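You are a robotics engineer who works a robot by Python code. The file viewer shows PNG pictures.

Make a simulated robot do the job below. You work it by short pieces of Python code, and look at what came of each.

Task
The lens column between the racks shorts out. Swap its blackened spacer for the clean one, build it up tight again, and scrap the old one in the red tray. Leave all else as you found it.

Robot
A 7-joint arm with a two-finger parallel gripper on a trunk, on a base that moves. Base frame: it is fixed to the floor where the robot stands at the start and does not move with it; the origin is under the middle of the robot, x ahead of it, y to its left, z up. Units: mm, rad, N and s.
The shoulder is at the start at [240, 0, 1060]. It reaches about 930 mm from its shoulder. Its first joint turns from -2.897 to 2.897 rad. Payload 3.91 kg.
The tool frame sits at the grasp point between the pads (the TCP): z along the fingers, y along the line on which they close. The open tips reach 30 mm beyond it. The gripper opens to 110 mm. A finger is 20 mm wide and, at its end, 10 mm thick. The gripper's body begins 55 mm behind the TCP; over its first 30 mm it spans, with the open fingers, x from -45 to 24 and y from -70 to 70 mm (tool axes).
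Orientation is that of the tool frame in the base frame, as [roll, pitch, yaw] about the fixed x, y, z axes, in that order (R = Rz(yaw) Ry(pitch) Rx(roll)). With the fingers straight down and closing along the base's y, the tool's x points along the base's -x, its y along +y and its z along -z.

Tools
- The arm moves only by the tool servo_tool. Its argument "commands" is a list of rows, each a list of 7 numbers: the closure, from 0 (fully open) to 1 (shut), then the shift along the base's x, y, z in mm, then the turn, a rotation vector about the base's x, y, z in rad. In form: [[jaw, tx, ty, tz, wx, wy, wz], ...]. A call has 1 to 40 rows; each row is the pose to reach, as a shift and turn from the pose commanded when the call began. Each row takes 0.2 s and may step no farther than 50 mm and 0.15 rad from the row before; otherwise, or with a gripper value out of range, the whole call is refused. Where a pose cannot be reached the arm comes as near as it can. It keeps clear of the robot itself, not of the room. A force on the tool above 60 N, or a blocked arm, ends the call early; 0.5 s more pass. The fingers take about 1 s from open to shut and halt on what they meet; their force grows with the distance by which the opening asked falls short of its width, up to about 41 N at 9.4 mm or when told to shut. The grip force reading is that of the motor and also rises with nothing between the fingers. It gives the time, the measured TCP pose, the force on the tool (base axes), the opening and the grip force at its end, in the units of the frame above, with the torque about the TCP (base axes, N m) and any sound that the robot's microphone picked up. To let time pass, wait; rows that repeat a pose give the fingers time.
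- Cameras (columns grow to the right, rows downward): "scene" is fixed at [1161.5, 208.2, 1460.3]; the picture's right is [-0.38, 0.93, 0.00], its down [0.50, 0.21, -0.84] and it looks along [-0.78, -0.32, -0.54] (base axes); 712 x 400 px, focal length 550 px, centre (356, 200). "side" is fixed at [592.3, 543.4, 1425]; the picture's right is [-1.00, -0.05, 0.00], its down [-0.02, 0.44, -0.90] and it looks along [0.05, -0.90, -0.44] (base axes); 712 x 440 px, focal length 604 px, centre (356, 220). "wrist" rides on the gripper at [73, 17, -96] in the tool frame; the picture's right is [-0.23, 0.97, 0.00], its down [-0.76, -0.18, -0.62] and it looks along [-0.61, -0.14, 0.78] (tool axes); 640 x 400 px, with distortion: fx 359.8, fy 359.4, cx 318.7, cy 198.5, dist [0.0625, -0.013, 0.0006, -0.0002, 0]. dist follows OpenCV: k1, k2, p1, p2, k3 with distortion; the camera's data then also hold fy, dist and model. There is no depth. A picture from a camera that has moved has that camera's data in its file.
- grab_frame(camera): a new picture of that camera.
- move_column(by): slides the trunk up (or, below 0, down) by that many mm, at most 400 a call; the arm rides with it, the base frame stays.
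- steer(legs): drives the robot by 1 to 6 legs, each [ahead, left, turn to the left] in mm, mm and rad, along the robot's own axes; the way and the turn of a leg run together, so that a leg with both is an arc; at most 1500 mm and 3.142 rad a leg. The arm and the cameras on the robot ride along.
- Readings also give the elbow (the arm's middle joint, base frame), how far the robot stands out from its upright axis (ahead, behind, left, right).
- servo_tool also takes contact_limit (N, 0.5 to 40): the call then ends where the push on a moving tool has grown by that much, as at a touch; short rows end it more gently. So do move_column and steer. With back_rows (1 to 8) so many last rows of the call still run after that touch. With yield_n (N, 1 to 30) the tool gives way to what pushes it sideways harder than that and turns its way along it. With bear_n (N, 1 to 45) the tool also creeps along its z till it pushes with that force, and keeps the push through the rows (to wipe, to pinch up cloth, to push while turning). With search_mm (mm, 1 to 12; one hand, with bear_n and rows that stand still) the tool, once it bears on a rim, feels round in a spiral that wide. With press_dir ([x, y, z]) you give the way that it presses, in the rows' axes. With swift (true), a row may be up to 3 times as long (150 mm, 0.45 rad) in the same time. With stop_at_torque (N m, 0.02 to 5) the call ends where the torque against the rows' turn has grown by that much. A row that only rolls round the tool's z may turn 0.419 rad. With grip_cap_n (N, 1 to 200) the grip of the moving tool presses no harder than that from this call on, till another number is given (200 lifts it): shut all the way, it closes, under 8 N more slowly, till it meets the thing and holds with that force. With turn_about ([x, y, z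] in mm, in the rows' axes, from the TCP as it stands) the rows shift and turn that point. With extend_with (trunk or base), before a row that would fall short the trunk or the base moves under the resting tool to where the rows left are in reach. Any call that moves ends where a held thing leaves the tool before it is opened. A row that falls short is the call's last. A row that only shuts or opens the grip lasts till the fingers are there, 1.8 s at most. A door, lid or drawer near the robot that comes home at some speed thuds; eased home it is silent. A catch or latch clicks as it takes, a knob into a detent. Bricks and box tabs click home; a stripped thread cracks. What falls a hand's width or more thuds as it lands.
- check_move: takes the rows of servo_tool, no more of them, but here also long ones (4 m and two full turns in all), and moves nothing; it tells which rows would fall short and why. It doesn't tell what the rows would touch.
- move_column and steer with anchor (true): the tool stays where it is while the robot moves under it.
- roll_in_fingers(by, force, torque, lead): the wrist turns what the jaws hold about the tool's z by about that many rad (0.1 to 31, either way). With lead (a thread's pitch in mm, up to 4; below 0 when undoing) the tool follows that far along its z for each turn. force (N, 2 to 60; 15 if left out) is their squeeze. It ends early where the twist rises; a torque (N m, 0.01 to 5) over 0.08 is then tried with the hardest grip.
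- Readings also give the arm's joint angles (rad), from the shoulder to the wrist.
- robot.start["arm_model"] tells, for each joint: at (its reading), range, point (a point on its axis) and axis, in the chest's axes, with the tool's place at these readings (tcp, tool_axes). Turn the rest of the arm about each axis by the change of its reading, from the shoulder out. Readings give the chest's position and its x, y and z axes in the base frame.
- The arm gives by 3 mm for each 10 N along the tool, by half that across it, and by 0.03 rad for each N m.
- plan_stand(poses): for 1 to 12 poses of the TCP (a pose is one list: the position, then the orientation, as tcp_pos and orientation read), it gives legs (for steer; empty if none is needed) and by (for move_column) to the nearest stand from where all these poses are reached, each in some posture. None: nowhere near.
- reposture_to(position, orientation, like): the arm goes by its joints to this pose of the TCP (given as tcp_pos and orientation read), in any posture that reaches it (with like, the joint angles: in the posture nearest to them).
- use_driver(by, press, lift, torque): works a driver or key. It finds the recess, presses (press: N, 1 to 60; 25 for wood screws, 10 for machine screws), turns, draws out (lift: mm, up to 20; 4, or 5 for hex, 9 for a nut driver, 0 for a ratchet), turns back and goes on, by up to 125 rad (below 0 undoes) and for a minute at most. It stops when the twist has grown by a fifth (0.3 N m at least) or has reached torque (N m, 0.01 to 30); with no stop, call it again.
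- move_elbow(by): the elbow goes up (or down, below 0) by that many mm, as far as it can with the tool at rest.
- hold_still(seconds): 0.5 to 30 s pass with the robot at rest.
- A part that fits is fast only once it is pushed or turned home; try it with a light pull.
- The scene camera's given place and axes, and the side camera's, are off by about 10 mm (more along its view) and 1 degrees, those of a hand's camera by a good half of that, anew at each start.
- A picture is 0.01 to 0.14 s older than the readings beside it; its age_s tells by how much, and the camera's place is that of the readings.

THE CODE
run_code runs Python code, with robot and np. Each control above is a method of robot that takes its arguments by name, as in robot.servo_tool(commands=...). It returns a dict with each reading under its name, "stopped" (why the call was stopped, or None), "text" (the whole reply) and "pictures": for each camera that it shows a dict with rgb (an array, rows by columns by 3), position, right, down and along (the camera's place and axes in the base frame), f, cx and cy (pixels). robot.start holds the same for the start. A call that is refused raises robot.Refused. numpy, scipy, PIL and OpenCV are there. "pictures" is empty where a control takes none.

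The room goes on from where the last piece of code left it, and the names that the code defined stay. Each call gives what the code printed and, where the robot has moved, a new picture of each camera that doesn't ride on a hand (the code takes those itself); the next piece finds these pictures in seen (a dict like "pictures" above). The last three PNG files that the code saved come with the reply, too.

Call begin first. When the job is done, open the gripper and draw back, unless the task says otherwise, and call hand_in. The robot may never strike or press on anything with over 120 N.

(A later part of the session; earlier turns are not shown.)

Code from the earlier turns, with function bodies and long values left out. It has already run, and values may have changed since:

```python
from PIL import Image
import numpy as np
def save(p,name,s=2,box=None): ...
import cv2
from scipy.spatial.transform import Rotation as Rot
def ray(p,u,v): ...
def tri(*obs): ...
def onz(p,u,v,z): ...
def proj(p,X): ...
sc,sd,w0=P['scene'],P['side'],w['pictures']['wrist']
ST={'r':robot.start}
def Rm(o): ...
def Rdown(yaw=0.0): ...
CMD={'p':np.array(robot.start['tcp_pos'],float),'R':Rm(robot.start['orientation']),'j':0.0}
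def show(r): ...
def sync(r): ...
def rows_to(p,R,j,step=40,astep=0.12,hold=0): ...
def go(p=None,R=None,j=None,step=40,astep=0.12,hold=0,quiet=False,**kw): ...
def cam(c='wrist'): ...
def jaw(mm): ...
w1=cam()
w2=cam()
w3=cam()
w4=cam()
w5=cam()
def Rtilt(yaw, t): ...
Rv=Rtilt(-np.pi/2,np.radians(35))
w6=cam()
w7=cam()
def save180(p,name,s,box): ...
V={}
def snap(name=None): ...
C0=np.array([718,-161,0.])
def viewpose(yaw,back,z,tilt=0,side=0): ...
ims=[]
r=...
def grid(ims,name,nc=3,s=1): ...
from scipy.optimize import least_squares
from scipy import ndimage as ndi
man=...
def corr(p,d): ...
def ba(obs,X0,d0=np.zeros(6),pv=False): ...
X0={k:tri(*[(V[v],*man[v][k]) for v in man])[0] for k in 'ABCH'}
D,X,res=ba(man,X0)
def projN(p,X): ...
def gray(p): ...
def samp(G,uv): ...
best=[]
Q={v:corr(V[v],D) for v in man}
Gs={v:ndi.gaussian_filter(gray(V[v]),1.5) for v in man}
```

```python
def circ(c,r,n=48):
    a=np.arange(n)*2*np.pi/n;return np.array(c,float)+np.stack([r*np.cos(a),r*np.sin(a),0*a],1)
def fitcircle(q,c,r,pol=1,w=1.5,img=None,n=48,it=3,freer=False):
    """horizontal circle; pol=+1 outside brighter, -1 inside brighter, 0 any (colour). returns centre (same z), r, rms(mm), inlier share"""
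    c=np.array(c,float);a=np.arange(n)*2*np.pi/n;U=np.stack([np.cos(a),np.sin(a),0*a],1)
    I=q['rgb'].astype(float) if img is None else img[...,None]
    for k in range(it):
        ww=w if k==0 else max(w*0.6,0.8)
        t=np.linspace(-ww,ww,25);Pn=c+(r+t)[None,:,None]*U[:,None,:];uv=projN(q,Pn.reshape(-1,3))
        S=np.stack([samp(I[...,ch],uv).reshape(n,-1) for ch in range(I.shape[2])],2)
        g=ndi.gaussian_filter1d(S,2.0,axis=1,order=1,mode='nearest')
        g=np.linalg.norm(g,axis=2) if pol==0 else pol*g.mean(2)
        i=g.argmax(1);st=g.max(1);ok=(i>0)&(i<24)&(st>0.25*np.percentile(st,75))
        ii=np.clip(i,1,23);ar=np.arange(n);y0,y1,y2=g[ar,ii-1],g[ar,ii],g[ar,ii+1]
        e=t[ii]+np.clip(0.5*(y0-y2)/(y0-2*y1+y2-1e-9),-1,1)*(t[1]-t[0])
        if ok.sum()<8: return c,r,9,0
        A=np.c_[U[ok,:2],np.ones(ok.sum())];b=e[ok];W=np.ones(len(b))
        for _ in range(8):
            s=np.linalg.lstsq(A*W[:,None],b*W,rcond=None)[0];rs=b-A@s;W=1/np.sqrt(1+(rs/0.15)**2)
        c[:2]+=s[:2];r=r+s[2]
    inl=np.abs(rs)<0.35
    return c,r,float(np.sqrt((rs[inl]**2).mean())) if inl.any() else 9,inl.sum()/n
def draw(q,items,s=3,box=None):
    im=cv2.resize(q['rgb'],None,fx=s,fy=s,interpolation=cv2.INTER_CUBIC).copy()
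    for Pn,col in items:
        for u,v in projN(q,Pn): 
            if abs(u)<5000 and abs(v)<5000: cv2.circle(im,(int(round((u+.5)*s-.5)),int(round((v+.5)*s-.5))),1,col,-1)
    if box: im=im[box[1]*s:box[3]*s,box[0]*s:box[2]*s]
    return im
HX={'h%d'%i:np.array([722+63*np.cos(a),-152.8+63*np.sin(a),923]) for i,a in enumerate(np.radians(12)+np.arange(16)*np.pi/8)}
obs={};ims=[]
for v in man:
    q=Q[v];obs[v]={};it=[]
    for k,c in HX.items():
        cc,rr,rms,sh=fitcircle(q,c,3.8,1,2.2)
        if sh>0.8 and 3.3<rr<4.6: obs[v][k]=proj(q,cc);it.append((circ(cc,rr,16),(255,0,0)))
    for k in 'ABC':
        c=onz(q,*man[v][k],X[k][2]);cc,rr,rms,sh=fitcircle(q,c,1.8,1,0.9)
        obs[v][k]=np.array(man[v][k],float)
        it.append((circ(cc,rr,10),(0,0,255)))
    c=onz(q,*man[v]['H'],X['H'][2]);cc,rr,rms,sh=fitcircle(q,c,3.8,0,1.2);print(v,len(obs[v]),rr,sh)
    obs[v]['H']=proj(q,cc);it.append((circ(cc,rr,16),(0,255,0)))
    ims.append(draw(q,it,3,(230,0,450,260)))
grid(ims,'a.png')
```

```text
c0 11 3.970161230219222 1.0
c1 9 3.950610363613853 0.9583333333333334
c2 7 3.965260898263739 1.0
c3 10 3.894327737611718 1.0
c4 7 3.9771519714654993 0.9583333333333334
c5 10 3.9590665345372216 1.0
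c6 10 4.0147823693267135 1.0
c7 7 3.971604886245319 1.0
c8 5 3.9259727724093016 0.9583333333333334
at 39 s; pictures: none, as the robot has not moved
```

View /workdir/runs/start0/a.png

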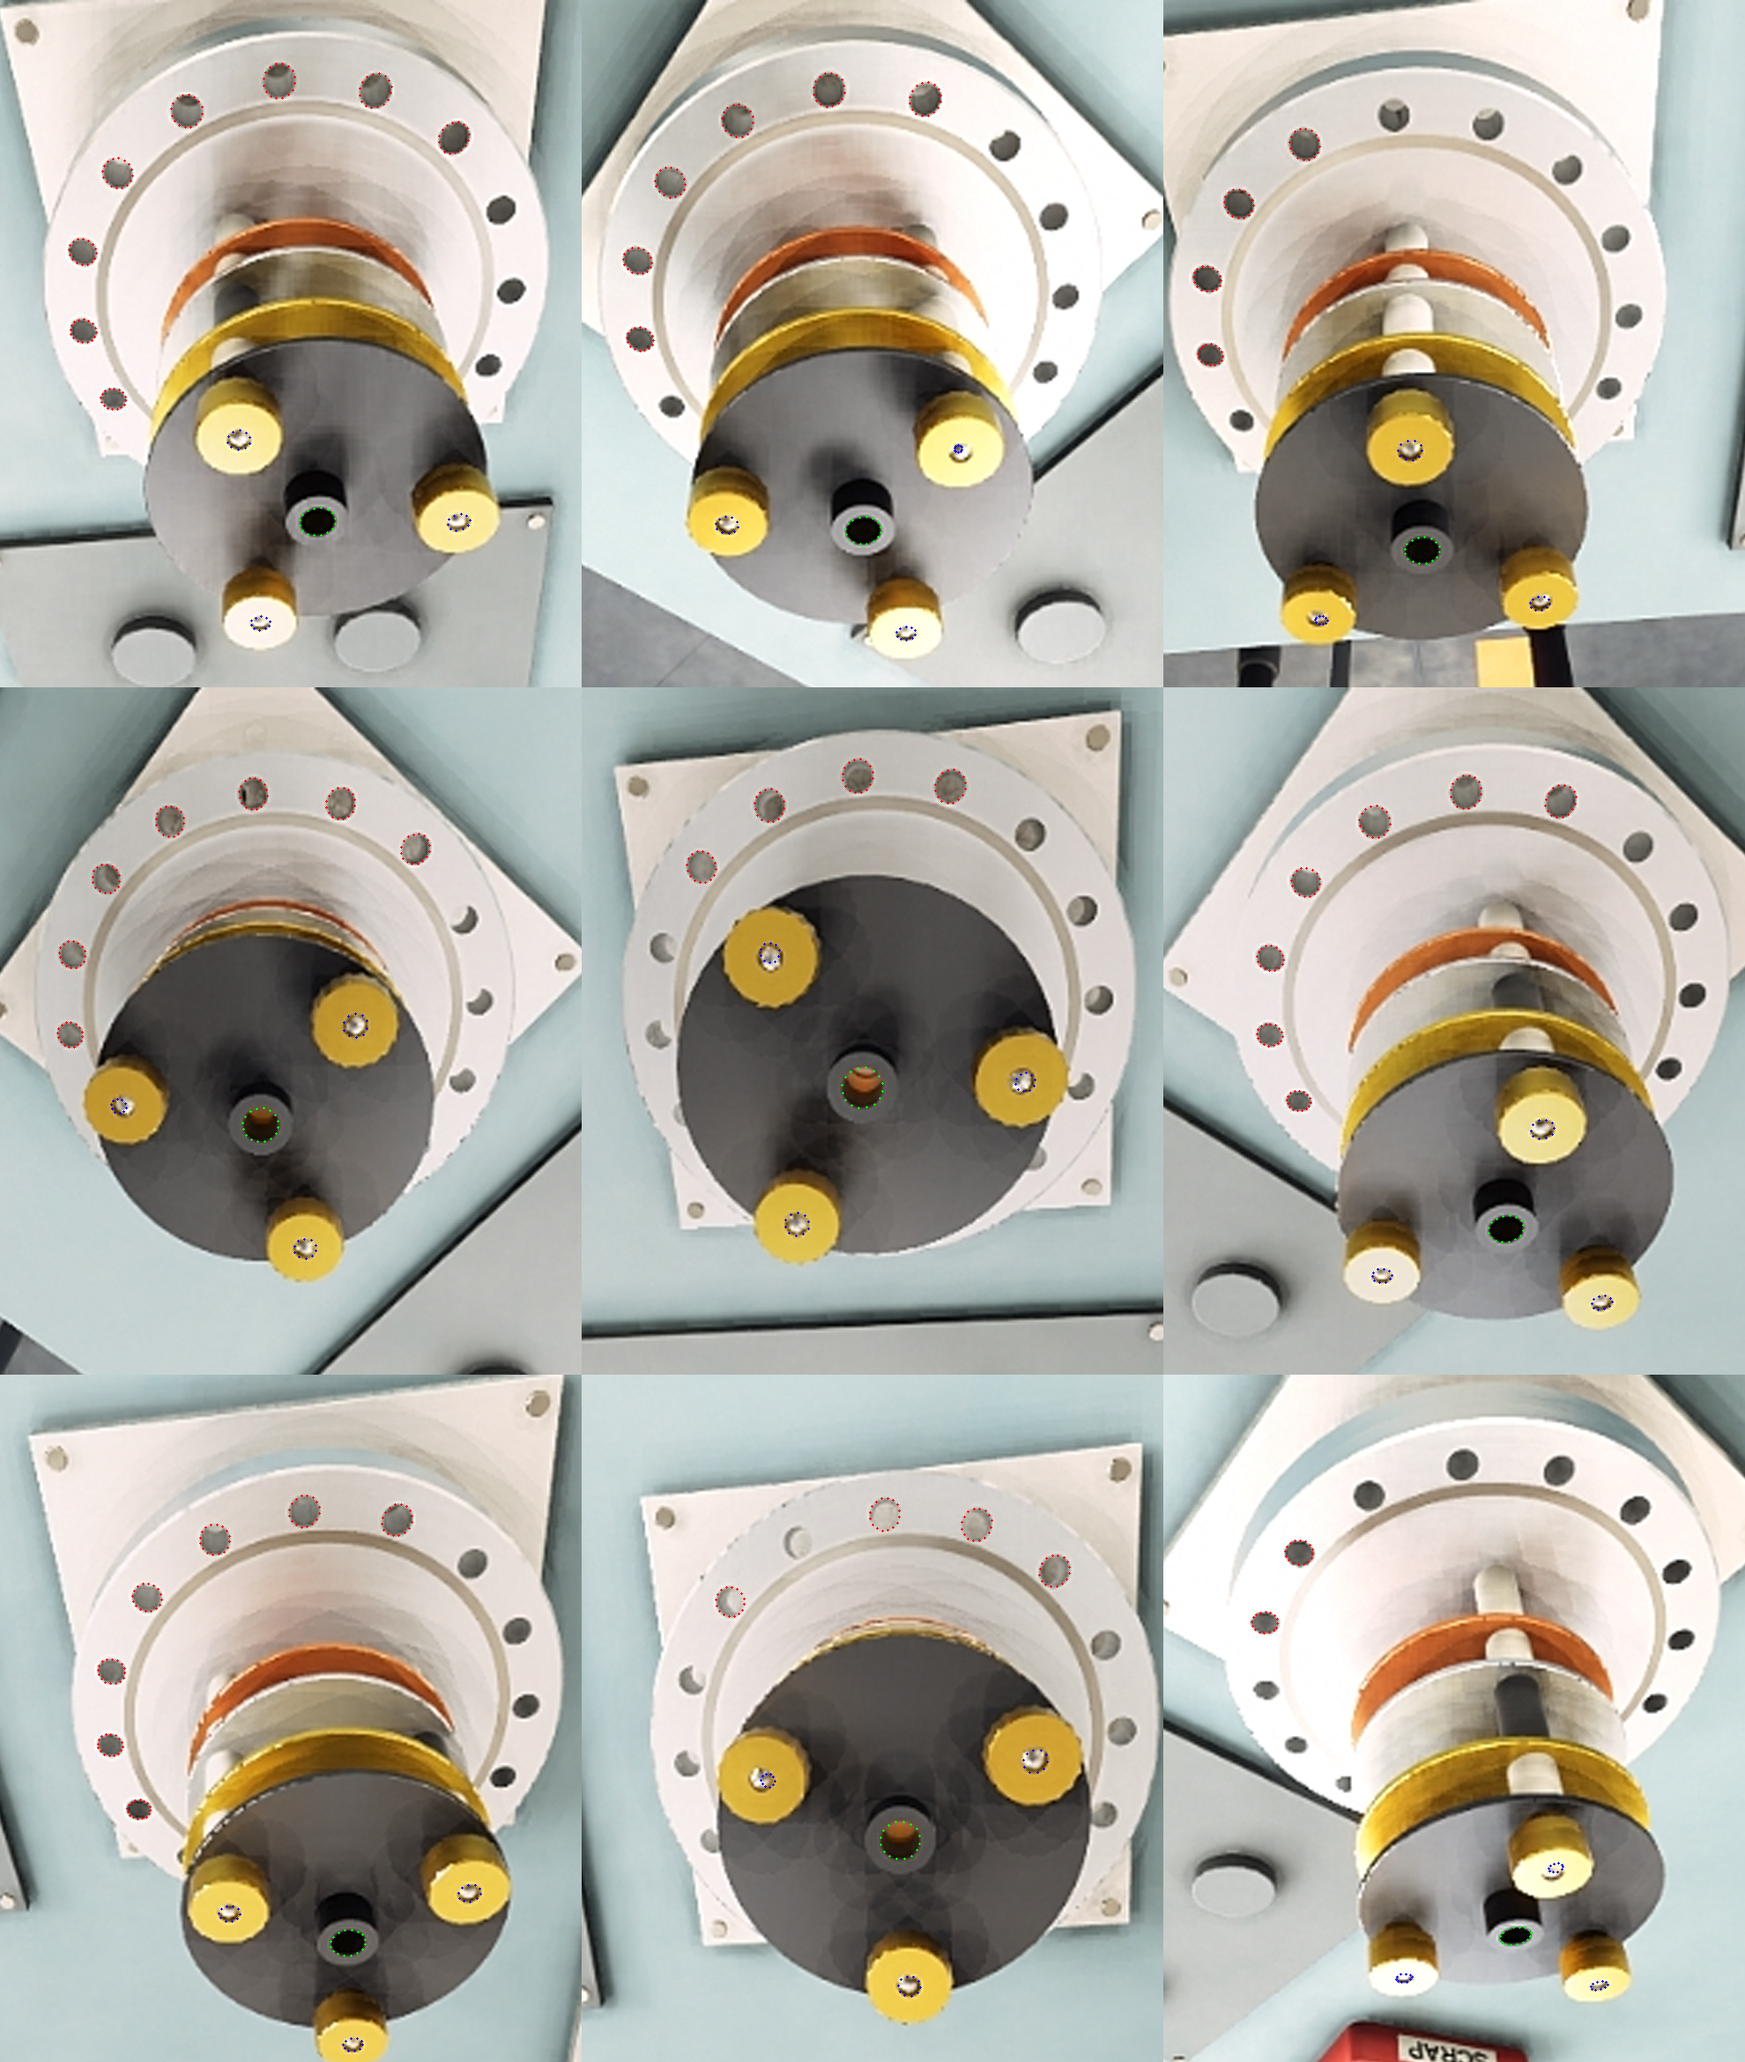

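```python
TCPc=None
def tcp_of(p):
    # TCP from given camera pose and nominal mount
    M=np.stack([p['right'],p['down'],p['along']],1);return p['position']+M@TCPc
p=V['c0'];M=np.stack([p['right'],p['down'],p['along']],1)
TCPc=np.mean([np.stack([V[v]['right'],V[v]['down'],V[v]['along']],1).T@(V[v]['tcp']-V[v]['position']) for v in man],0)
print(np.array([np.stack([V[v]['right'],V[v]['down'],V[v]['along']],1).T@(V[v]['tcp']-V[v]['position']) for v in man]).round(2))
def pert(q,e,t):
    q=dict(q);Rr=Rot.from_rotvec(e[3:]).as_matrix();q['position']=t+Rr@(q['position']-t)+e[:3]
    for k in('right','down','along'):q[k]=Rr@q[k]
    return q
def holes(h): 
    a=h[4]+np.arange(16)*np.pi/8;return {'h%d'%i:np.array([h[0]+h[3]*np.cos(x),h[1]+h[3]*np.sin(x),h[2]]) for i,x in enumerate(a)}
def ba2(obs,X0,h0,d0,sp=0.5,sa=0.002):
    names=sorted(X0);vs=sorted(obs);n=len(names)
    def un(x): 
        X=dict(zip(names,x[11:11+3*n].reshape(-1,3)));X.update(holes(x[6:11]));return x[:6],X,x[11+3*n:].reshape(-1,6)
    def f(x):
        d,X,E=un(x);out=[]
        for i,v in enumerate(vs):
            q=pert(corr(V[v],d),E[i],tcp_of(V[v]));ks=list(obs[v])
            w=np.array([0.25 if k[0] in 'hH' else 0.6 for k in ks])[:,None]
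            out.append(((projN(q,np.array([X[k] for k in ks]))-np.array([obs[v][k] for k in ks]))/w).ravel())
        out.append((E/np.r_[[sp]*3,[sa]*3]).ravel());out.append(d/np.r_[[6]*3,[0.012]*3])
        return np.concatenate(out)
    s=least_squares(f,np.r_[d0,h0,np.concatenate([X0[k] for k in names]),np.zeros(6*len(vs))],loss='soft_l1',f_scale=2,x_scale='jac')
    d,X,E=un(s.x);cov=np.linalg.inv(s.jac.T@s.jac)
    return d,X,s.x[6:11],dict(zip(vs,E)),s.fun,np.sqrt(np.diag(cov))
h=np.array([722,-152.8,923,63,np.radians(12)])
for it in range(3):
    D,X,h,E,res,sg=ba2(obs,{k:X[k] for k in 'ABCH'},h,D)
    print(D.round(4),sg[:11].round(4),h.round(2),res.std(),len(res))
    Q={v:pert(corr(V[v],D),E[v],tcp_of(V[v])) for v in man}
    for v in man:
        for k,c in holes(h).items():
            cc,rr,rms,sh=fitcircle(Q[v],c,4,1,1.5)
            if sh>0.8 and 3.5<rr<4.6: obs[v][k]=proj(Q[v],cc)
            else: obs[v].pop(k,None)
print({k:X[k].round(2) for k in 'ABCH'})
for v in E: print(v,len(obs[v]),E[v][:3].round(2),(E[v][3:]*1000).round(1))
```

```text
[[ 1.1700e+00 -2.0100e+00  1.1938e+02]
 [-6.0000e-01 -2.6000e+00  1.1961e+02]
 [-9.1000e-01 -2.3700e+00  1.2173e+02]
 [-2.0000e-02 -2.1600e+00  1.1997e+02]
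 [ 5.5000e-01 -4.3000e-01  1.2108e+02]
 [ 1.7000e+00 -5.2000e-01  1.2138e+02]
 [ 1.3600e+00  6.0000e-02  1.2119e+02]
 [ 2.7100e+00 -3.4000e-01  1.2114e+02]
 [ 2.0000e-01  1.3200e+00  1.2226e+02]]
[ 8.8860e-01 -1.4324e+00  8.6376e+00 -8.0000e-04 -1.0000e-04  3.3000e-03] [6.5970e-01 1.1829e+00 6.3584e+00 1.9000e-03 2.4000e-03 3.6000e-03
 2.9730e-01 3.5040e-01 1.3712e+00 1.4578e+00 4.3000e-03] [ 7.2164e+02 -1.5288e+02  9.1670e+02  6.3730e+01  2.6000e-01] 0.6009782033270388 230
[ 9.3520e-01 -1.3895e+00  8.0974e+00 -1.5000e-03 -3.0000e-04  3.2000e-03] [6.0270e-01 1.1560e+00 5.8845e+00 1.4000e-03 2.3000e-03 3.2000e-03
 2.8480e-01 3.3150e-01 1.2521e+00 1.3391e+00 3.8000e-03] [ 7.2167e+02 -1.5290e+02  9.1708e+02  6.3790e+01  2.6000e-01] 0.5481770857005748 304
[ 9.3520e-01 -1.3893e+00  8.0974e+00 -1.5000e-03 -3.0000e-04  3.2000e-03] [6.0270e-01 1.1560e+00 5.8845e+00 1.4000e-03 2.3000e-03 3.2000e-03
 2.8480e-01 3.3150e-01 1.2521e+00 1.3391e+00 3.8000e-03] [ 7.2167e+02 -1.5290e+02  9.1708e+02  6.3790e+01  2.6000e-01] 0.5481637077412862 304
{'A': array([ 710.4 , -125.68, 1021.91]), 'B': array([ 703.57, -176.32, 1021.93]), 'C': array([ 750.81, -156.87, 1021.77]), 'H': array([ 721.62, -152.84, 1018.31])}
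c0 15 [0.43 0.17 0.09] [ 1.  -1.8 -0.5]
c1 15 [-0.03  0.7  -0.66] [ 0.7  0.1 -1. ]
c2 15 [ 0.34  0.72 -0.52] [ 1.6 -0.1 -0. ]
c3 11 [ 0.18 -1.27  0.37] [-0.8 -0.9 -0.1]
c4 11 [-0.68 -0.65  0.29] [-0.5 -0.1 -0.4]
c5 15 [0.26 0.22 0.06] [-1.1 -1.  -0.3]
c6 15 [-0.43 -0.13 -0.03] [0.5 1.2 0.7]
c7 11 [-0.52  0.55 -0.55] [-0.3  1.   1.3]
c8 14 [ 0.31 -0.67  1.11] [-2.1 -0.8 -0.1]
at 39 s; pictures: none, as the robot has not moved
```

```python
for i in range(3):
    r=robot.hold_still(seconds=0.5);g=robot.grab_frame(camera='wrist');p=g['pictures']['wrist']
    print(r['tcp_pos'],r['orientation'],p['position'],p['along'],r['joint angles'],r['chest position'])
print(g.keys())
ims=[]
for i in range(6):
    r=go(CMD['p']+[0,0,3*(-1)**i],hold=3,quiet=True);p=snap('t%d'%i)
    print(CMD['p'].round(1),r['tcp_pos'],r['orientation'],p['position'],p['along'],tcp_of(p).round(1))
    q=corr(p,D);print('   ',fitcircle(q,X['H'],4,0,1.8)[0].round(2))
```

```text
[640.4, -85.5, 1081.5] [3.139, 0.262, 2.356] [ 584.1   -4.6 1153.7] [ 0.4557 -0.6575 -0.6001] [1.311, 1.936, -1.356, 2.201, -1.414, 1.555, -1.426] [139.8, -0.6, 1147.2]
[640.5, -85.5, 1081.4] [3.139, 0.262, 2.356] [ 584.2   -4.6 1153.7] [ 0.4557 -0.6574 -0.6002] [1.311, 1.936, -1.356, 2.201, -1.414, 1.555, -1.426] [139.8, -0.6, 1147.2]
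[640.5, -85.5, 1081.4] [3.141, 0.262, 2.356] [ 584.2   -4.6 1153.7] [ 0.4557 -0.6574 -0.6001] [1.311, 1.936, -1.356, 2.201, -1.414, 1.555, -1.426] [139.8, -0.6, 1147.2]
dict_keys(['stopped', 'text', 'taken', 'pictures'])
[ 640.2  -83.2 1083. ] [640.0, -83.9, 1085.0] [3.141, 0.262, 2.356] [ 584.1   -6.  1157. ] [ 0.4582 -0.6568 -0.599 ] [ 639.8  -84.5 1083.8]
    [ 721.2  -152.81 1018.31]
[ 640.2  -83.2 1080. ] [641.7, -83.9, 1082.7] [3.139, 0.262, 2.356] [ 583.3   -4.7 1155.3] [ 0.4567 -0.6579 -0.5988] [ 638.8  -83.3 1082.2]
    [ 721.69 -154.15 1018.31]
[ 640.2  -83.2 1083. ] [638.2, -83.1, 1083.3] [3.141, 0.262, 2.356] [ 583.8   -4.4 1157.4] [ 0.4588 -0.657  -0.5982] [ 639.5  -82.9 1084.3]
    [ 722.12 -153.15 1018.31]
[ 640.2  -83.2 1080. ] [640.1, -83.5, 1082.8] [3.139, 0.262, 2.356] [ 582.4   -4.1 1155.1] [ 0.4583 -0.6578 -0.5977] [ 638.1  -82.7 1082.1]
    [ 722.22 -153.27 1018.31]
[ 640.2  -83.2 1083. ] [640.2, -84.9, 1084.1] [3.141, 0.262, 2.356] [ 583.1   -6.8 1156.7] [ 0.4578 -0.6572 -0.5988] [ 638.7  -85.3 1083.6]
    [ 721.7  -154.07 1018.31]
[ 640.2  -83.2 1080. ] [639.5, -82.3, 1080.4] [3.141, 0.262, 2.356] [ 583.7   -4.6 1154. ] [ 0.4576 -0.6571 -0.599 ] [ 639.3  -83.1 1080.8]
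    [ 722.93 -153.23 1018.31]
at 46 s; pictures: scene, side
```

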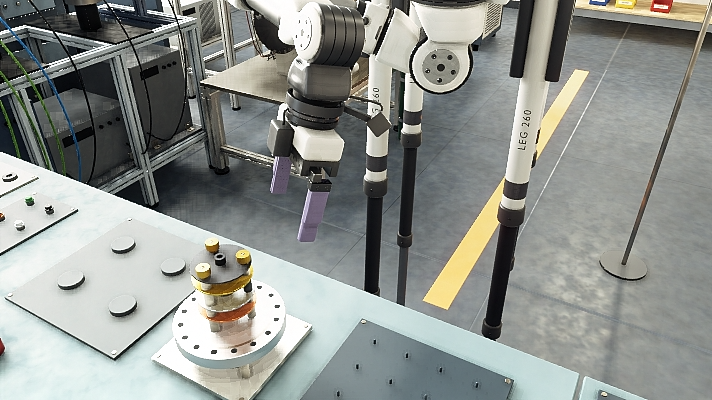

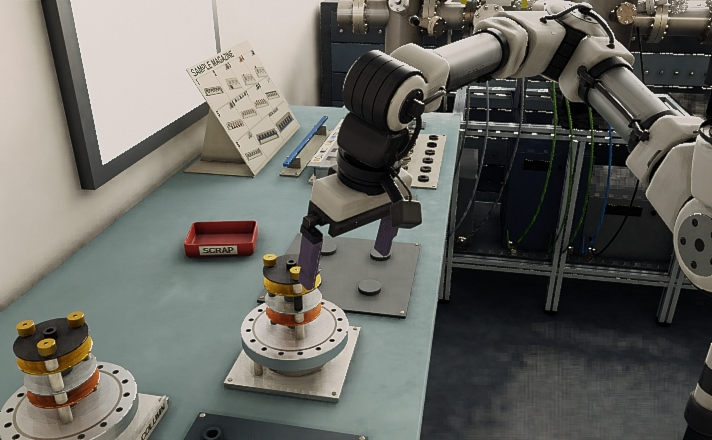

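```python
def detect(q,feats,w=None):
    o={}
    for k,(c,r0,pol) in feats.items():
        uv=proj(q,c)
        if not(6<uv[0]<634 and 6<uv[1]<394) or (c-q['position'])@q['along']<20: continue
        cc,rr,rms,sh=fitcircle(q,c,r0,pol,w or 1.8)
        if sh>0.8 and abs(rr-r0)<0.5: o[k]=proj(q,cc)
    return o
FE={k:(c,4.0,1) for k,c in holes(h).items()};FE['H']=(X['H'],3.97,0)
for i in range(6):
    q=corr(V['t%d'%i],D);o=detect(q,FE,2.5)
    print(len(o),o['H'].round(2),o.get('h4',np.zeros(2)).round(2),o.get('h8',np.zeros(2)).round(2))
```

```text
12 [362.01 208.92] [378.51  34.54] [268.04  91.6 ]
12 [362.13 213.48] [378.66  38.2 ] [267.64  95.22]
Traceback (most recent call last):
  File "code17", line 13, in <module>
    print(len(o),o['H'].round(2),o.get('h4',np.zeros(2)).round(2),o.get('h8',np.zeros(2)).round(2))
                 ~^^^^^
KeyError: 'H'
at 46 s; pictures: none, as the robot has not moved
```

```python
for i in range(6):
    q=corr(V['t%d'%i],D);o=detect(q,FE,2.0)
    print(len(o),*[o.get(k,np.zeros(2)).round(2) for k in('H','h4','h8')])
```

```text
12 [361.99 208.92] [378.52  34.54] [268.04  91.6 ]
12 [362.12 213.5 ] [378.66  38.2 ] [267.63  95.22]
11 [0. 0.] [379.68  36.87] [269.17  93.63]
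12 [363.58 213.65] [380.03  38.53] [269.03  95.37]
12 [363.62 210.16] [380.06  35.42] [269.23  92.51]
11 [363.76 214.9 ] [380.27  39.32] [269.02  95.8 ]
at 46 s; pictures: none, as the robot has not moved
```

```python
def view(name,p,yaw,tilt=0,j=0):
    R=Rtilt(np.radians(yaw),np.radians(tilt))
    t=robot.check_move(commands=rows_to(p,R,j))['text']
    if 'every row' not in t: print(name,t);return None
    go(p,R,j,hold=3,quiet=True);q=snap(name);q['cmd']=np.array(p,float);print(name,np.array(ST['r']['tcp_pos'])-p,ST['r']['joint angles']);return q['rgb']
ims=[]
for n,p,y,t in [('d0',[640,-60,1180],-45,0),('d1',[720,40,1180],-90,0),('d2',[720,60,1060],-90,10),('d3',[740,110,1000],-90,0),('d4',[660,70,980],0,0),('d5',[620,20,1080],0,0),('d6',[620,-150,1190],0,0),('d7',[640,-250,1120],-45,0),('d8',[700,-260,1090],-90,0)]:
    m=view(n,p,y,t)
    if m is not None: ims.append(m)
grid(ims,'a.png')
```

```text
d0 [-0.9  1.8  1.6] [1.234, 1.983, -1.187, 1.927, -1.044, 1.752, -1.531]
d1 [ 0.2 -0.3  2. ] [0.841, 1.995, -1.326, 1.663, -1.121, 1.756, -0.651]
d2 [ 0.6 -1.   2.4] [0.738, 1.929, -1.559, 1.801, -1.311, 1.653, -0.515]
d3 [-0.1  1.8  1. ] [0.66, 1.787, -1.607, 1.749, -1.361, 1.499, -0.49]
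d4 [-0.8  0.8  1.1] [0.876, 1.698, -1.548, 2.07, -1.445, 1.527, -1.948]
d5 [ 0.8 -0.5  2.3] [1.072, 1.801, -1.302, 2.15, -1.227, 1.662, -2.014]
d6 [ 0.9 -0.7  2.2] [1.388, 1.859, -1.105, 1.897, -1.126, 1.892, -2.489]
d7 [-1.   0.7  1.7] [1.504, 1.834, -1.314, 1.801, -1.25, 1.747, -1.988]
d8 [-1.1  0.8  1.3] [1.358, 1.866, -1.473, 1.618, -1.271, 1.653, -1.285]
at 63 s; pictures: scene, side, a.png
```

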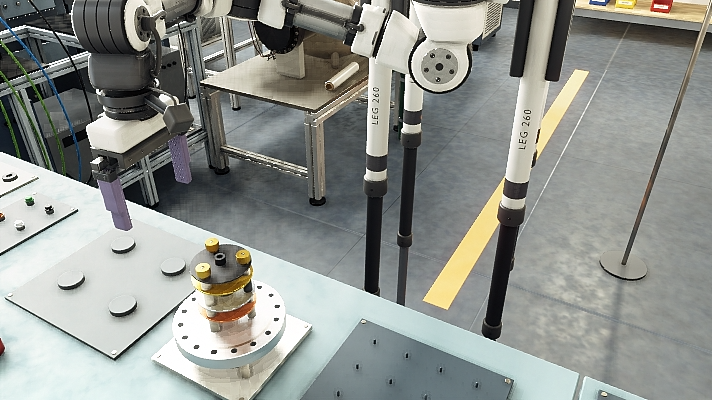

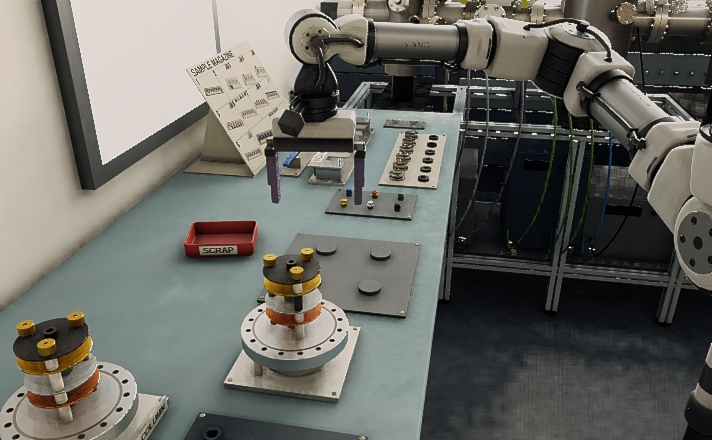

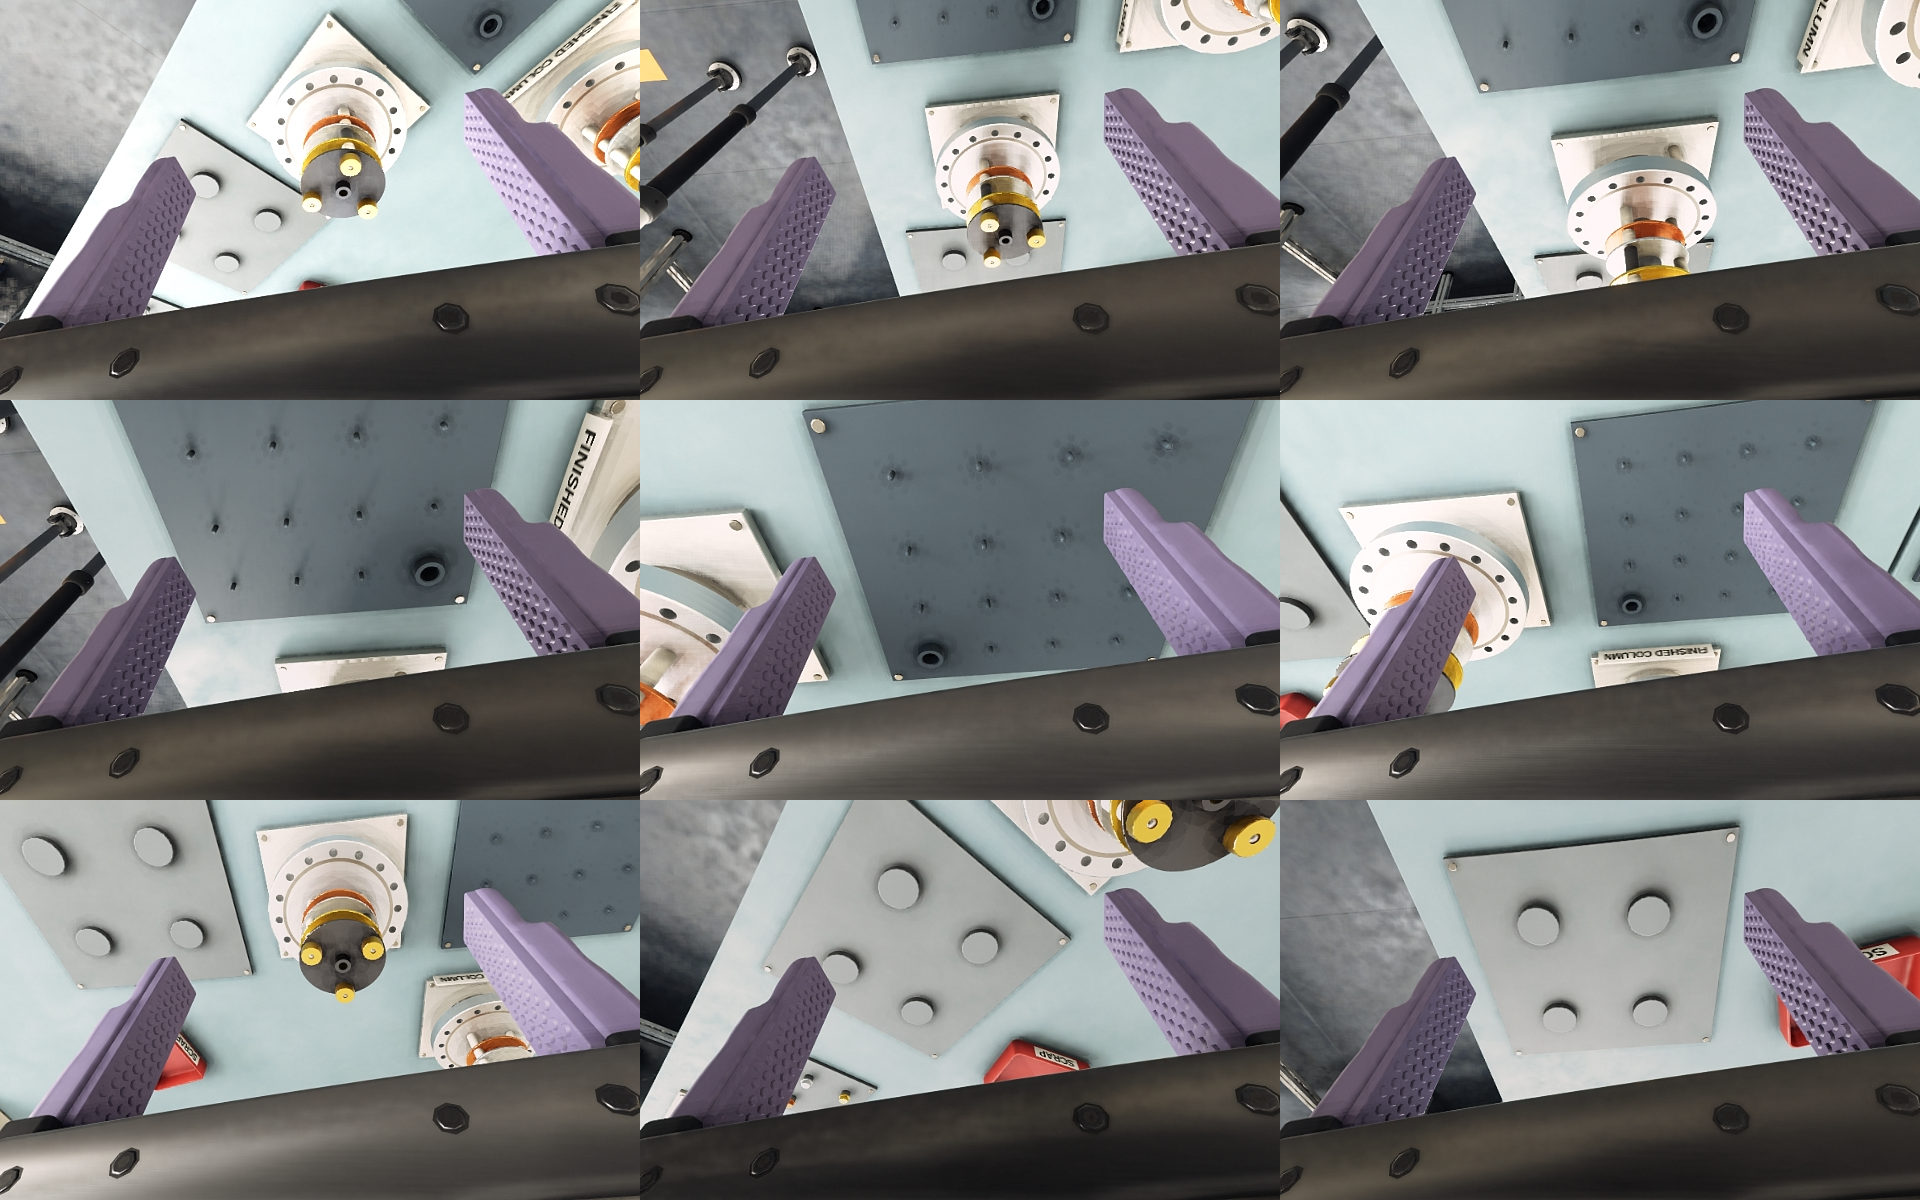

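```python
D1=D.copy();D1[2]=4
seed={'S1':('d6',264,35,872),'S2':('d6',401,22,872),'S3':('d1',413,99,872),'S4':('c7',281,209,872),
'R1':('d1',237,59,870),'R2':('d1',428,37,870),'R3':('w1',490,12.5,870),'R4':('w1',455,204,870),
'G1':('d8',172,66,870),'G2':('d8',451,38,870),'G3':('d8',239,252,870),'G4':('d8',425,239,870),
'P1':('d8',258,126,876),'P2':('d8',369,115,876),'P3':('d8',280,218,876),'P4':('d8',371,212,876),'K':('d3',428,173,880)}
more={'S1':[('c7',260,54),('d0',253,124),('d5',71,116)],'S2':[('d1',295,104),('d5',231,101),('d4',95,125)],'S3':[('d0',425,107),('d4',182,276),('d2',431,128)],'S4':[('d7',454,86),('c4',433,189)],
'R1':[('d3',211,219),('d4',178,26),('d2',205,87)],'R2':[('d3',459,200),('d4',259,277),('d0',477,68)],'R3':[('w0',421.5,112.5)],'R4':[('w0',412,230.5),('w5',355,94),('d6',628,128)],
'G1':[('d0',184,124),('c6',234,200)][:1],'G2':[('d7',424,142),('d6',247,173),('c6',234,200)],'G3':[('d7',128,169)],'G4':[('d7',294,255),('d6',81,186)],
'P1':[('d7',258,88),('d6',153,47),('d0',205,184)],'P2':[('d7',340,147),('d6',186,133),('d0',267,220)],'P3':[('d7',201,168),('d6',43,56)],'P4':[('d7',277,211),('d6',93,141),('d0',227,261)],'K':[('d4',290,259),('d2',427,22),('w2',323,170)]}
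for k,(v,u,vv,z) in seed.items():
    o=[(v,u,vv)]+more[k];Xk,e=tri(*[(corr(V[a],D1),b,c) for a,b,c in o]);X[k]=Xk.astype(float);print(k,Xk,e)
```

```text
S1 [ 640.9 -214.9  865.1] [2.4, 2.0, 1.4, 1.5]
S2 [662.6 -68.5 861.7] [1.2, 6.6, 2.2, 4.8]
S3 [804.3 -85.7 869.7] [1.1, 2.3, 2.3, 1.3]
S4 [ 794.2 -239.4  850.9] [4.4, 2.1, 3.7]
R1 [619.5   4.  864.4] [0.6, 1.5, 0.8, 1.3]
R2 [824.6 -22.6 865.2] [0.9, 1.3, 0.3, 2.0]
R3 [651.  221.1 860.4] [0.2, 0.2]
R4 [850.9 191.3 868.8] [0.4, 2.1, 2.0, 0.2]
G1 [ 568.8 -264.7  860.6] [1.7, 1.7]
G2 [ 804.4 -296.4  864.7] [0.9, 1.4, 1.2, 1.0]
G3 [ 537.7 -502.2  862.1] [0.7, 0.7]
G4 [ 771.5 -529.3  865. ] [0.3, 1.7, 1.5]
P1 [ 623.5 -334.6  866.5] [0.8, 1.3, 0.3, 1.5]
P2 [ 728.4 -349.   866.1] [0.9, 0.9, 0.9, 0.6]
P3 [ 607.6 -455.2  865.5] [0.6, 0.8, 0.3]
P4 [ 713.5 -471.8  862.3] [0.8, 0.6, 0.8, 0.6]
K [800.1  14.1 871.5] [1.8, 1.3, 0.8, 0.3]
at 63 s; pictures: none, as the robot has not moved
```

```python
for v in V: obs.setdefault(v,{})
obs={v:o for v,o in obs.items() if v[0]!='t'}
for k,(v,u,vv,z) in seed.items():
    for a,b,c in [(v,u,vv)]+more[k]: obs[a][k]=np.array([b,c],float)
for v,o in {'d0':dict(A=(351,168),B=(311,205),C=(368,210),H=(344,191)),'d1':dict(A=(349,225),B=(352,262),C=(396,241),H=(365,241)),'d6':dict(A=(373,151),B=(311,157),C=(345,196),H=(343,166)),'d7':dict(B=(513,23),C=(616,38)),'w3':dict(A=(385,100),B=(304,108),C=(347.5,162.5),H=(345,122)),'w4':dict(B=(545,23.5),C=(567,97),H=(582,44)),'w6':dict(A=(275,231),C=(342,230))}.items():
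    for k,uv in o.items(): obs[v][k]=np.array(uv,float)
obs={v:o for v,o in obs.items() if len(o)}
keys=[k for k in X if k[0]!='h']
D,X,h,E,res,sg=ba2(obs,{k:X[k] for k in keys},h,D,0.8,0.0015)
print(D.round(4),sg[:11].round(4),h.round(2),res.std(),len(res))
print({k:X[k].round(1) for k in keys})
Q={v:pert(corr(V[v],D),E[v],tcp_of(V[v])) for v in obs}
for v in obs: print(v,E[v][:3].round(2),(E[v][3:]*1000).round(1),{k:(proj(Q[v],X[k])-uv).round(1) for k,uv in obs[v].items() if np.linalg.norm(proj(Q[v],X[k])-uv)>1.2})
```

```text
[ 0.8643 -0.0584  0.8702 -0.0021 -0.0017  0.0037] [3.8840e-01 8.4870e-01 1.2735e+00 1.2000e-03 1.2000e-03 1.5000e-03
 2.8170e-01 2.9890e-01 1.3529e+00 2.1760e-01 1.9000e-03] [ 7.2179e+02 -1.5224e+02  9.1859e+02  6.5070e+01  2.6000e-01] 1.0651986509642197 564
{'A': array([ 710.4, -124.5, 1025.5]), 'B': array([ 703.4, -176.2, 1025.6]), 'C': array([ 751.6, -156.3, 1025.5]), 'H': array([ 721.8, -152.2, 1021.7]), 'S1': array([ 639.7, -215.2,  868.4]), 'S2': array([659.3, -70.1, 869.4]), 'S3': array([804.7, -87. , 869.5]), 'S4': array([ 788.8, -236.3,  863.7]), 'R1': array([619.1,   4.2, 866.6]), 'R2': array([824.6, -23.2, 867.1]), 'R3': array([649. , 219. , 866.8]), 'R4': array([851.1, 190.5, 870.8]), 'G1': array([ 566.5, -265.3,  862.8]), 'G2': array([ 803.3, -296.5,  867.9]), 'G3': array([ 536.1, -502.4,  864.5]), 'G4': array([ 771.1, -531.2,  866.3]), 'P1': array([ 621.9, -334.4,  870. ]), 'P2': array([ 727.6, -349.6,  867.7]), 'P3': array([ 606.1, -456.1,  867.3]), 'P4': array([ 712.2, -472.5,  864.7]), 'K': array([800.6,  13.9, 873.2])}
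c0 [0.53 0.2  0.35] [ 0.6 -1.5 -0.4] {'C': array([0.9, 1. ])}
c1 [-0.37  0.91 -0.53] [ 0.   0.2 -0.7] {'C': array([1.1, 0.7])}
c2 [-0.07  1.34 -0.38] [0.8 0.5 0.2] {}
c3 [ 0.24 -0.89  0.66] [-0.6 -0.8 -0.2] {}
c4 [-0.67 -0.28  0.12] [ 0.4 -0.3 -0.7] {'S4': array([-6.8, -0.8])}
c5 [0.67 0.28 0.35] [-0.6 -0.8 -0.2] {}
c6 [-0.1   0.34  0.3 ] [0.8 0.5 0.5] {}
c7 [-0.56  0.92 -0.53] [0.6 0.7 1.4] {'B': array([-0.8,  1. ]), 'S4': array([0.7, 2.5])}
c8 [ 1.01 -0.97  1.9 ] [-1.1 -0.3  0.2] {'A': array([-1. ,  1.1])}
w0 [ 0.05 -0.71 -0.02] [-0.8 -0.  -0.8] {}
w1 [-0.19 -0.28 -0.26] [-0.3  0.4 -0.2] {}
w2 [0.29 0.28 0.15] [ 0.1 -0.2  0.1] {}
w3 [-0.25  0.19 -0.21] [0.1 0.1 0. ] {}
w4 [ 1.25 -0.89 -0.03] [-0.3 -0.5 -0.5] {}
w5 [-0.05  0.81 -0.02] [0.8 0.1 0.2] {}
w6 [-0.    0.19 -1.22] [0.6 0.1 0. ] {}
d0 [-1.59 -0.86  0.23] [0.6 1.2 1. ] {'P2': array([ 1.5, -0.6]), 'A': array([ 0.1, -1.5]), 'B': array([ 1.1, -1.1])}
d1 [ 0.72 -0.11  0.54] [-0.3  0.2  0.6] {'S2': array([-4. ,  8.9])}
d2 [ 0.37  0.19 -0.42] [ 0.6 -0.2 -0. ] {}
d3 [ 0.67 -0.94  0.59] [-0.5 -0.3  0.3] {}
d4 [-0.26  0.31 -0.49] [-0.1 -0.1 -0.1] {'S3': array([-1.1,  0.8]), 'K': array([ 0.9, -1.3])}
d5 [-0.56 -0.36  0.34] [-0.4  0.4 -1.1] {}
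d6 [-0.34 -0.23 -0.68] [-0.6 -0.4 -0.6] {'S1': array([-0.5,  2.1])}
d7 [-0.54  0.97 -0.44] [-0.8 -0.1  0.5] {'S4': array([-0.6,  1.3])}
d8 [-0.25 -0.27  0.12] [-0.3  0.4 -0.1] {}
at 63 s; pictures: none, as the robot has not moved
```

```python
del obs['d1']['S2'];del obs['c4']['S4'];X['S4']=X['S1']+X['S3']-X['S2']
for k,r0,pol,w_ in [('S2',3.5,0,1.8),('R1',3.5,-1,1.8),('R2',3.5,-1,1.8),('G2',3.5,0,1.8),('P1',17,0,3),('P2',17,0,3),('K',6,1,2)]:
    print(k,[(v,)+tuple(np.round(fitcircle(Q[v],onz(Q[v],*obs[v][k],X[k][2]),r0,pol,w_)[1:],2).tolist()) for v in obs if k in obs[v]])
```

```text
S2 [('d4', 3.69, 0.14, 0.85), ('d5', 3.53, 0.14, 0.81), ('d6', 3.49, 0.16, 0.83)]
R1 [('d1', 3.53, 0.16, 0.48), ('d2', 3.31, 0.12, 0.96), ('d3', 3.34, 0.16, 0.98), ('d4', 3.48, 0.13, 0.98)]
R2 [('d0', 3.26, 0.13, 0.77), ('d1', 3.29, 0.12, 0.92), ('d3', 3.38, 0.18, 0.94), ('d4', 3.51, 0.15, 0.83)]
G2 [('c6', 3.07, 0.17, 0.71), ('d6', 3.07, 0.16, 0.54), ('d7', 3.36, 0.21, 0.73), ('d8', 3.15, 0.11, 1.0)]
P1 [('d0', 18.85, 0.19, 0.31), ('d6', 19.74, 0.15, 0.67), ('d7', 19.94, 0.17, 0.83), ('d8', 19.97, 0.15, 0.77)]
P2 [('d0', 19.72, 0.15, 0.46), ('d6', 19.91, 0.16, 0.58), ('d7', 20.05, 0.17, 0.65), ('d8', 20.07, 0.14, 0.83)]
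K [('w2', 6.68, 0.14, 0.88), ('d2', 6.62, 0.15, 0.96), ('d3', 6.67, 0.13, 0.77), ('d4', 6.73, 0.21, 0.73)]
at 63 s; pictures: none, as the robot has not moved
```

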